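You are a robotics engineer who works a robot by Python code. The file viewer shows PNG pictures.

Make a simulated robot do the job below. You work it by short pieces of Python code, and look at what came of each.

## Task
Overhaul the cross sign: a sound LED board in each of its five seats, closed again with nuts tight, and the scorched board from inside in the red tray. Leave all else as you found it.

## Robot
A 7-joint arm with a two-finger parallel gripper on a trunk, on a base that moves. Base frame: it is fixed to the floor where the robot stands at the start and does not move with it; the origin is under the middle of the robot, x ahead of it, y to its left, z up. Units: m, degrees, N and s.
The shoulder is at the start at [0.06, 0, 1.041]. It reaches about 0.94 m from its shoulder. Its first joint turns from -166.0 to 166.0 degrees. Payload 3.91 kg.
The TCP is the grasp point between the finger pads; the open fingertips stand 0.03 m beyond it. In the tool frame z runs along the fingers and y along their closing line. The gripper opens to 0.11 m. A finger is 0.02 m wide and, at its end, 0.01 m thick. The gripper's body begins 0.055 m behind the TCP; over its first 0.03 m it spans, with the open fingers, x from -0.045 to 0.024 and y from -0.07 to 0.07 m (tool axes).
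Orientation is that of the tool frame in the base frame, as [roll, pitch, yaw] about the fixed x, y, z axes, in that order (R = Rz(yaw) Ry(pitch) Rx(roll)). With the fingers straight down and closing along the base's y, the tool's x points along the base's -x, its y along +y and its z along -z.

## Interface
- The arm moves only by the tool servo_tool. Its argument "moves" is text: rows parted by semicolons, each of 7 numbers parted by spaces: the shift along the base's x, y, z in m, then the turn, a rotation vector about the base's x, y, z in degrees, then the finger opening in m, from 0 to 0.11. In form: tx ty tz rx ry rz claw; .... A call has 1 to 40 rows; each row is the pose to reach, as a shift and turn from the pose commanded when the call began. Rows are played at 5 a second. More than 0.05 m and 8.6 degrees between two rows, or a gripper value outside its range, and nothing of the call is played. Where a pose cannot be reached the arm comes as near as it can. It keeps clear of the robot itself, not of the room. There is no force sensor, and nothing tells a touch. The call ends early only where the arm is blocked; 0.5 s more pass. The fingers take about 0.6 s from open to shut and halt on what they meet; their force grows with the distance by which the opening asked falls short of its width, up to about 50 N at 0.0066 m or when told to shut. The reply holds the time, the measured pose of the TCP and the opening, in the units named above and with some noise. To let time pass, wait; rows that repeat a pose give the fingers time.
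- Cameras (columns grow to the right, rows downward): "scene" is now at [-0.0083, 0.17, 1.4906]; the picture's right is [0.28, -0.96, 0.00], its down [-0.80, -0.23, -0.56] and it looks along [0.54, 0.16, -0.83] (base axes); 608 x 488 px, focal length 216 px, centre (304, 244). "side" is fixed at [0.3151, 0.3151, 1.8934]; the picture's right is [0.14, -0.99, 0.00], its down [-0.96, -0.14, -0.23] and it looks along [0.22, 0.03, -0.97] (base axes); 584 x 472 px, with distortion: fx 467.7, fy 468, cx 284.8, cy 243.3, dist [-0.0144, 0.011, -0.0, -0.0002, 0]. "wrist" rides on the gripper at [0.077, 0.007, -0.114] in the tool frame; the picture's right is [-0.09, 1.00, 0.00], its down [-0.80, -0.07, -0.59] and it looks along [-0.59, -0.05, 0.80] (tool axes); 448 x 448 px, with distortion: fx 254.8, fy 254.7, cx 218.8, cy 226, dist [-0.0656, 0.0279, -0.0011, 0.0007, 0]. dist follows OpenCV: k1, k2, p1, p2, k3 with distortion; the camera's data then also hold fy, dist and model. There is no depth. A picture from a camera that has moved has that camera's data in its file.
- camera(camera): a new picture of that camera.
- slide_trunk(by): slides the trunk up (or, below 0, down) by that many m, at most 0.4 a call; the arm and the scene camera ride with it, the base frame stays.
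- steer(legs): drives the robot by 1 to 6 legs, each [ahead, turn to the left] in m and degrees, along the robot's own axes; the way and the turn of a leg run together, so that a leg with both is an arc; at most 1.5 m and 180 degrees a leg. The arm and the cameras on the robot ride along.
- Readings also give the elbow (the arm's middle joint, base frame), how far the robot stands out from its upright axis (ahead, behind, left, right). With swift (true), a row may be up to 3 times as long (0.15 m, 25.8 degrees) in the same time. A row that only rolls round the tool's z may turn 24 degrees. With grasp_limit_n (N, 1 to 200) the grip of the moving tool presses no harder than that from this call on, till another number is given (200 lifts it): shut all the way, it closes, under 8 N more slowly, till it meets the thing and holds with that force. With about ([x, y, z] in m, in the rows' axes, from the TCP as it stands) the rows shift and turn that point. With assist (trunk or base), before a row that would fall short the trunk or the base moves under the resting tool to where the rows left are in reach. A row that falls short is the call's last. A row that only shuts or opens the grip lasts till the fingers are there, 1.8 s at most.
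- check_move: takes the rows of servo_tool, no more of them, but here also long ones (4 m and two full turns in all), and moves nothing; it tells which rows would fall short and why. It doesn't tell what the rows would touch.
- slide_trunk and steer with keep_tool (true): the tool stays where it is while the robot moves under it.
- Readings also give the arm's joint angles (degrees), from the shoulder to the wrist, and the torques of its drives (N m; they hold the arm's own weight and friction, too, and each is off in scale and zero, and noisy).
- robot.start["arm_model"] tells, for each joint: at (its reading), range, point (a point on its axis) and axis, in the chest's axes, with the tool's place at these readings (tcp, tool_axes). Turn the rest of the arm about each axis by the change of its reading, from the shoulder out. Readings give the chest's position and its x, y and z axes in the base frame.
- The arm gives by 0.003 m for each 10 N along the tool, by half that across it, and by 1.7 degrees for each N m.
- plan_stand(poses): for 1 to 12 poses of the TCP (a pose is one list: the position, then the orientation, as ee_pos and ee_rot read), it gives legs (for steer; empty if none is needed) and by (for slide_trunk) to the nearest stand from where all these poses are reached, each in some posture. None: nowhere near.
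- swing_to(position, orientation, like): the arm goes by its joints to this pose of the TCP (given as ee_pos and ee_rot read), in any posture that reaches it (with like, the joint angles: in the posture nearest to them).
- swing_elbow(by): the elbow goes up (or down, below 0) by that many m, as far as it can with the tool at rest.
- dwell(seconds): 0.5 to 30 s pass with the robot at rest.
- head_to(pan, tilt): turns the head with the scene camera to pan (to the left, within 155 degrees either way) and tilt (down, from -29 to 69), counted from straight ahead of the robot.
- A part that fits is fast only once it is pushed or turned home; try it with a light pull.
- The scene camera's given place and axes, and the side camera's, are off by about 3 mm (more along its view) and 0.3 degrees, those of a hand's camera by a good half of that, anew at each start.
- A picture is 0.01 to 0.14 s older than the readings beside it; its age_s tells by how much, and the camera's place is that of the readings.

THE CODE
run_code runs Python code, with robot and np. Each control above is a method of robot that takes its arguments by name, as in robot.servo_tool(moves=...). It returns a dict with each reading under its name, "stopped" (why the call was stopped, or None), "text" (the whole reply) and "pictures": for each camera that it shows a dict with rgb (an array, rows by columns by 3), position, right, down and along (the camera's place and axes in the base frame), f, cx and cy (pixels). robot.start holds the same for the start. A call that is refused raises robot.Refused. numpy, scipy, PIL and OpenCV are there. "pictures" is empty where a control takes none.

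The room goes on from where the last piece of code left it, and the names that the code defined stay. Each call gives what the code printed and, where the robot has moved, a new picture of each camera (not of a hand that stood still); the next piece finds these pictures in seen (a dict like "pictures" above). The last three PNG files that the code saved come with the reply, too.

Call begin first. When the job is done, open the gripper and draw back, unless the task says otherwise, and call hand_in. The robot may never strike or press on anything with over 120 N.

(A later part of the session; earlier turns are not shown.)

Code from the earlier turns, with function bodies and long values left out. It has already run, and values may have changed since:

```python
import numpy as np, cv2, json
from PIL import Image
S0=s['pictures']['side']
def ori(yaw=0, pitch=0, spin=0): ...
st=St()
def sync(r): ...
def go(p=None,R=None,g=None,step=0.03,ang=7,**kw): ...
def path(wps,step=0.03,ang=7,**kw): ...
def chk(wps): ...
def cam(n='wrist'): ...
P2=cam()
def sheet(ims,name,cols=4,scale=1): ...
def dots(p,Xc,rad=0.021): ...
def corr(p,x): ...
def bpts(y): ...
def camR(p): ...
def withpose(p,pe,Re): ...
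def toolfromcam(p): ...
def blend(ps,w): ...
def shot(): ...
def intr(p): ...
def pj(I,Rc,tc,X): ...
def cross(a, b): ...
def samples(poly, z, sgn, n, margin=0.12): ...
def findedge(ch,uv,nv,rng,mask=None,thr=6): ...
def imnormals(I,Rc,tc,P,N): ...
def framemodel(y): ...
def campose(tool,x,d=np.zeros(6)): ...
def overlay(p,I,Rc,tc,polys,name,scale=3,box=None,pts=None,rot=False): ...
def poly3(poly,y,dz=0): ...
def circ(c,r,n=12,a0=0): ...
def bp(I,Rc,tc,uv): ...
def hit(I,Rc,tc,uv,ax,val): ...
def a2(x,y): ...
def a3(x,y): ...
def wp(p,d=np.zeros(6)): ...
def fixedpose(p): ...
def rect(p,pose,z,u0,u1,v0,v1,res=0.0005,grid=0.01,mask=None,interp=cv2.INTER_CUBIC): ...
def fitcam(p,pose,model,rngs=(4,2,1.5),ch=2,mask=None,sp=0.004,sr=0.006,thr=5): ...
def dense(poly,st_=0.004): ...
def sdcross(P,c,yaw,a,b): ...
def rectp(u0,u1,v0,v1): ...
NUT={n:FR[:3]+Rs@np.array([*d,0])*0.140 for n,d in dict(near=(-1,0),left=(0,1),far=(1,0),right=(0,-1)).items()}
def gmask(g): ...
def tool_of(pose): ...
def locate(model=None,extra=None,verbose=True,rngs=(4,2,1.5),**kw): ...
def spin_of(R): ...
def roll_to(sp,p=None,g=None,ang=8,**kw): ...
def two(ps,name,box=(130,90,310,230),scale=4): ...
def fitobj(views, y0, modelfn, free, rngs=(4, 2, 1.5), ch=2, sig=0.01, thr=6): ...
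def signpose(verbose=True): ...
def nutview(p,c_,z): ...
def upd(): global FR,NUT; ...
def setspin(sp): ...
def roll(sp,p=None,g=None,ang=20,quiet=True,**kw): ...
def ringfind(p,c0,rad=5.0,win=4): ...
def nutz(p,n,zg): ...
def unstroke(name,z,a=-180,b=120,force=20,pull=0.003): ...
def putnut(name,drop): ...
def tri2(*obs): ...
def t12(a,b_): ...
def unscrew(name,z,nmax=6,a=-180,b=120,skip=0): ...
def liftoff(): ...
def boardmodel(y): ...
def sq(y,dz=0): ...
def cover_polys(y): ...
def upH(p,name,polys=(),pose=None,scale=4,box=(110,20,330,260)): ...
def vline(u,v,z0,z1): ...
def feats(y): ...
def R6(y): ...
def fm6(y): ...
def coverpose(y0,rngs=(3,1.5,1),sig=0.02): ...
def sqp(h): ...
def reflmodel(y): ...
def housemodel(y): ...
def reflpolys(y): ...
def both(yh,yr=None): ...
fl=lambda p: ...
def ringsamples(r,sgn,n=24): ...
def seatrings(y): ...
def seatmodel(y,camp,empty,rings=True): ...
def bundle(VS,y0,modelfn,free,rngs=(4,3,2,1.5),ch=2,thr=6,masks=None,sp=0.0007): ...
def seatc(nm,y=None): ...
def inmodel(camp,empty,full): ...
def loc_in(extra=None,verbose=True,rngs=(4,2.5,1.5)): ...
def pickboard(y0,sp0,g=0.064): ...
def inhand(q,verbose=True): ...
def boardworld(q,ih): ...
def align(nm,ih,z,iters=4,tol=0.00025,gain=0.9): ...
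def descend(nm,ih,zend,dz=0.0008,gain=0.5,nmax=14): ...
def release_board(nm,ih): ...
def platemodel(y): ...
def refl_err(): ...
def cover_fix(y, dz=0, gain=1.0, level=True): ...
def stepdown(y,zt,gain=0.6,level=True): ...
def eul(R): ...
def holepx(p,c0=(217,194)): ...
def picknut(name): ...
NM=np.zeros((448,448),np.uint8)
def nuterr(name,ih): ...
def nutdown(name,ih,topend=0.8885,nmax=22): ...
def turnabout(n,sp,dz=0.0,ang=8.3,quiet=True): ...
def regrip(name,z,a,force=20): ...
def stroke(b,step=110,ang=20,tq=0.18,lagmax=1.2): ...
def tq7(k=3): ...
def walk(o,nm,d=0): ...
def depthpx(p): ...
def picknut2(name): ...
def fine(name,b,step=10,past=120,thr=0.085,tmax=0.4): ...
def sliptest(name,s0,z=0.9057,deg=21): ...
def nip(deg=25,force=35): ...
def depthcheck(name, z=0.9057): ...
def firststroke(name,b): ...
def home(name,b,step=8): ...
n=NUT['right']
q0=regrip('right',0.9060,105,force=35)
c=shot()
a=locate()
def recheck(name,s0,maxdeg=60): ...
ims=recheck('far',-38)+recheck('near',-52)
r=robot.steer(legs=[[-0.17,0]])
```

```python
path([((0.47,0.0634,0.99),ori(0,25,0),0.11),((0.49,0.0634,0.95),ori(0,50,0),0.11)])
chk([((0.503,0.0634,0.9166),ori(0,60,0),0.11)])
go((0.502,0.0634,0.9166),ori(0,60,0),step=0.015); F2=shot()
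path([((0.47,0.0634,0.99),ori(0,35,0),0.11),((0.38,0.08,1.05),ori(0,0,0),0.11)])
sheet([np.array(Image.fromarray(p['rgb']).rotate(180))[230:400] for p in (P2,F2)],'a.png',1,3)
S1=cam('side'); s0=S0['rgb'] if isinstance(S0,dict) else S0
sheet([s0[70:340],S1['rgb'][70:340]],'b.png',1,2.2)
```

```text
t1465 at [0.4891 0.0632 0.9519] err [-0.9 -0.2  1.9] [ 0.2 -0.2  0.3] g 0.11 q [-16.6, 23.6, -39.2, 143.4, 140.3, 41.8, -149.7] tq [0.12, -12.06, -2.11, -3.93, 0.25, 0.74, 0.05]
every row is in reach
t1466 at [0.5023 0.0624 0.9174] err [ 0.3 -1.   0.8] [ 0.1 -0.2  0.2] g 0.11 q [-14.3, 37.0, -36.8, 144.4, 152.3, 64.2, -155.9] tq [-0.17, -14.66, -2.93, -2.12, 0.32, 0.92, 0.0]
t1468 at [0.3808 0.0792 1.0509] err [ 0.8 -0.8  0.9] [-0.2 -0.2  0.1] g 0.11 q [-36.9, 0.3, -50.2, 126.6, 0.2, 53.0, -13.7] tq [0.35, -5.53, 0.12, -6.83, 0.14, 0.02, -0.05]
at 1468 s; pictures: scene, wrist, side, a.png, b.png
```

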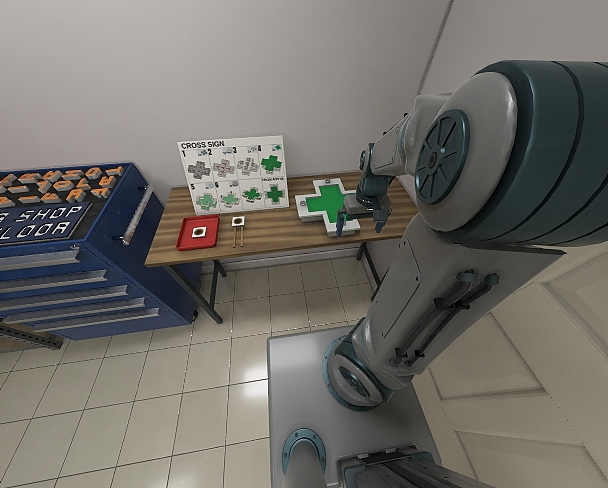

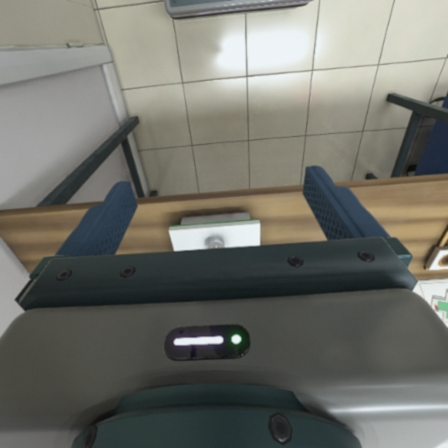

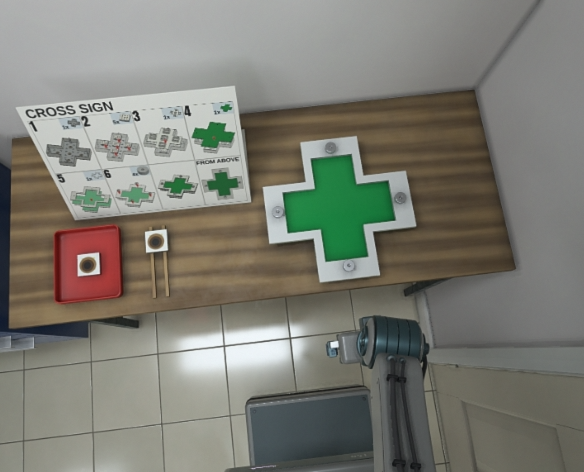

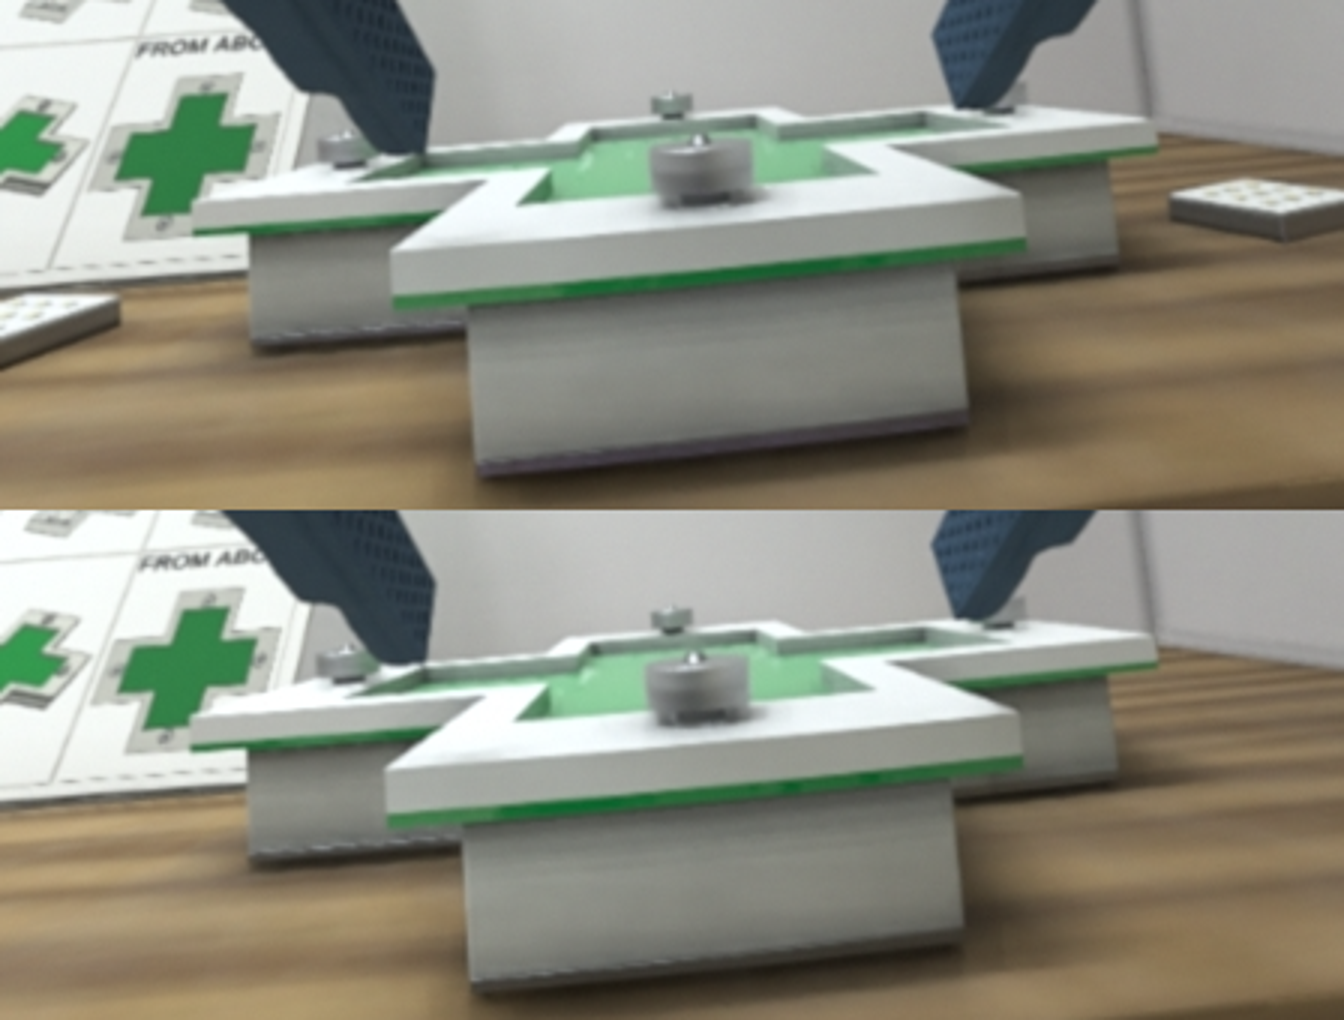

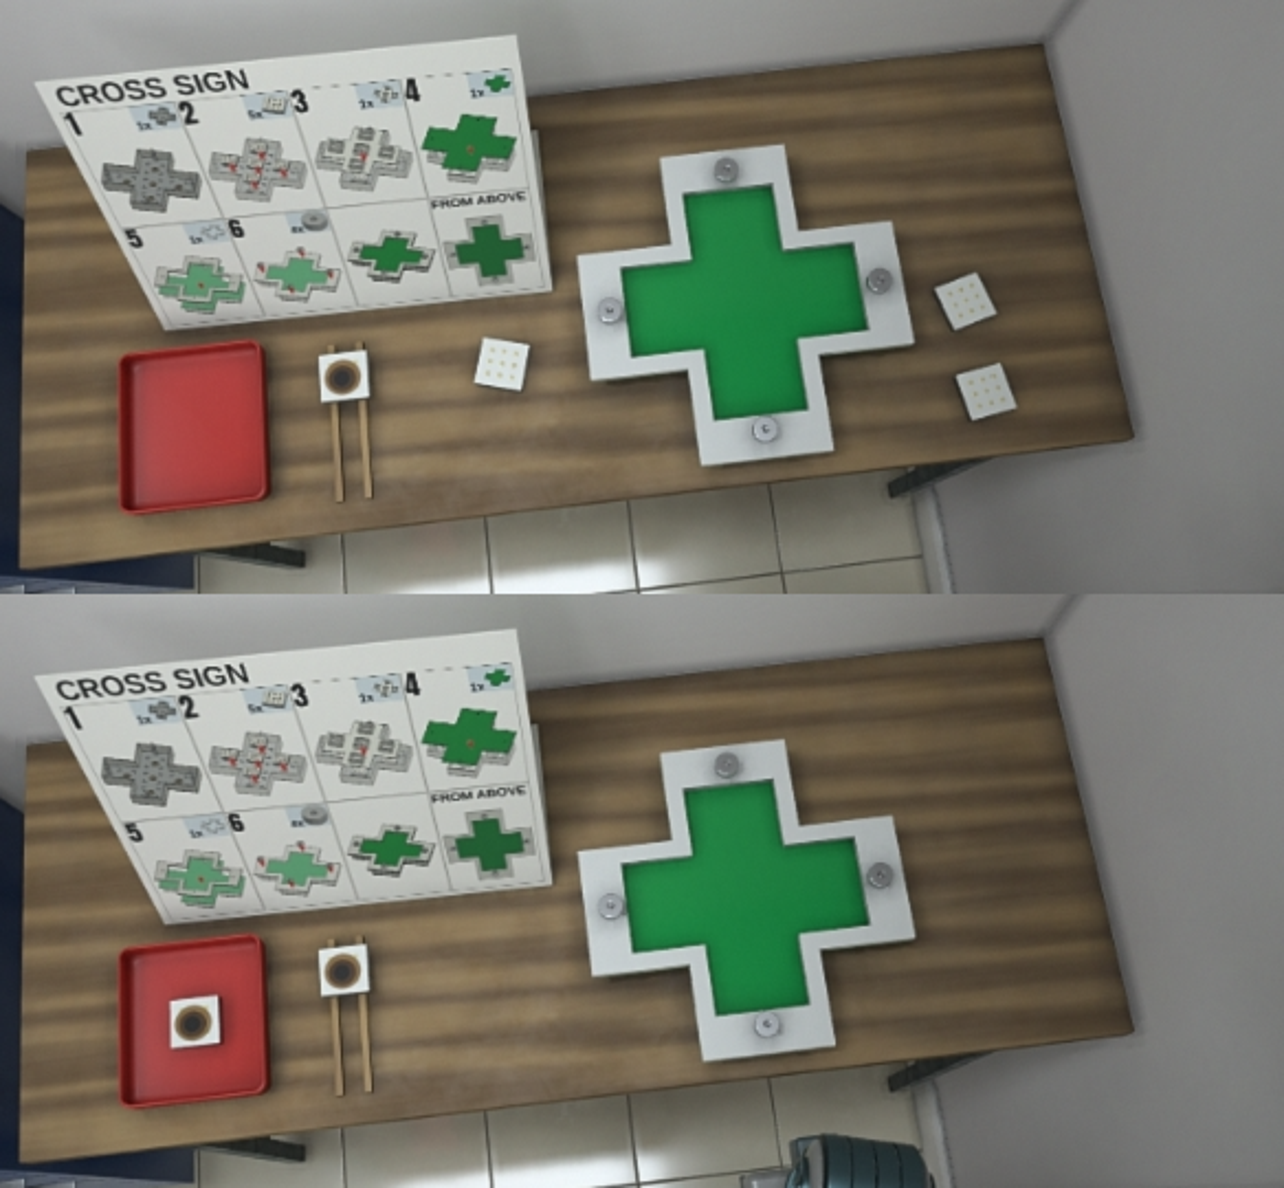

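Request:
hand_in()

```text
Handed in.
```

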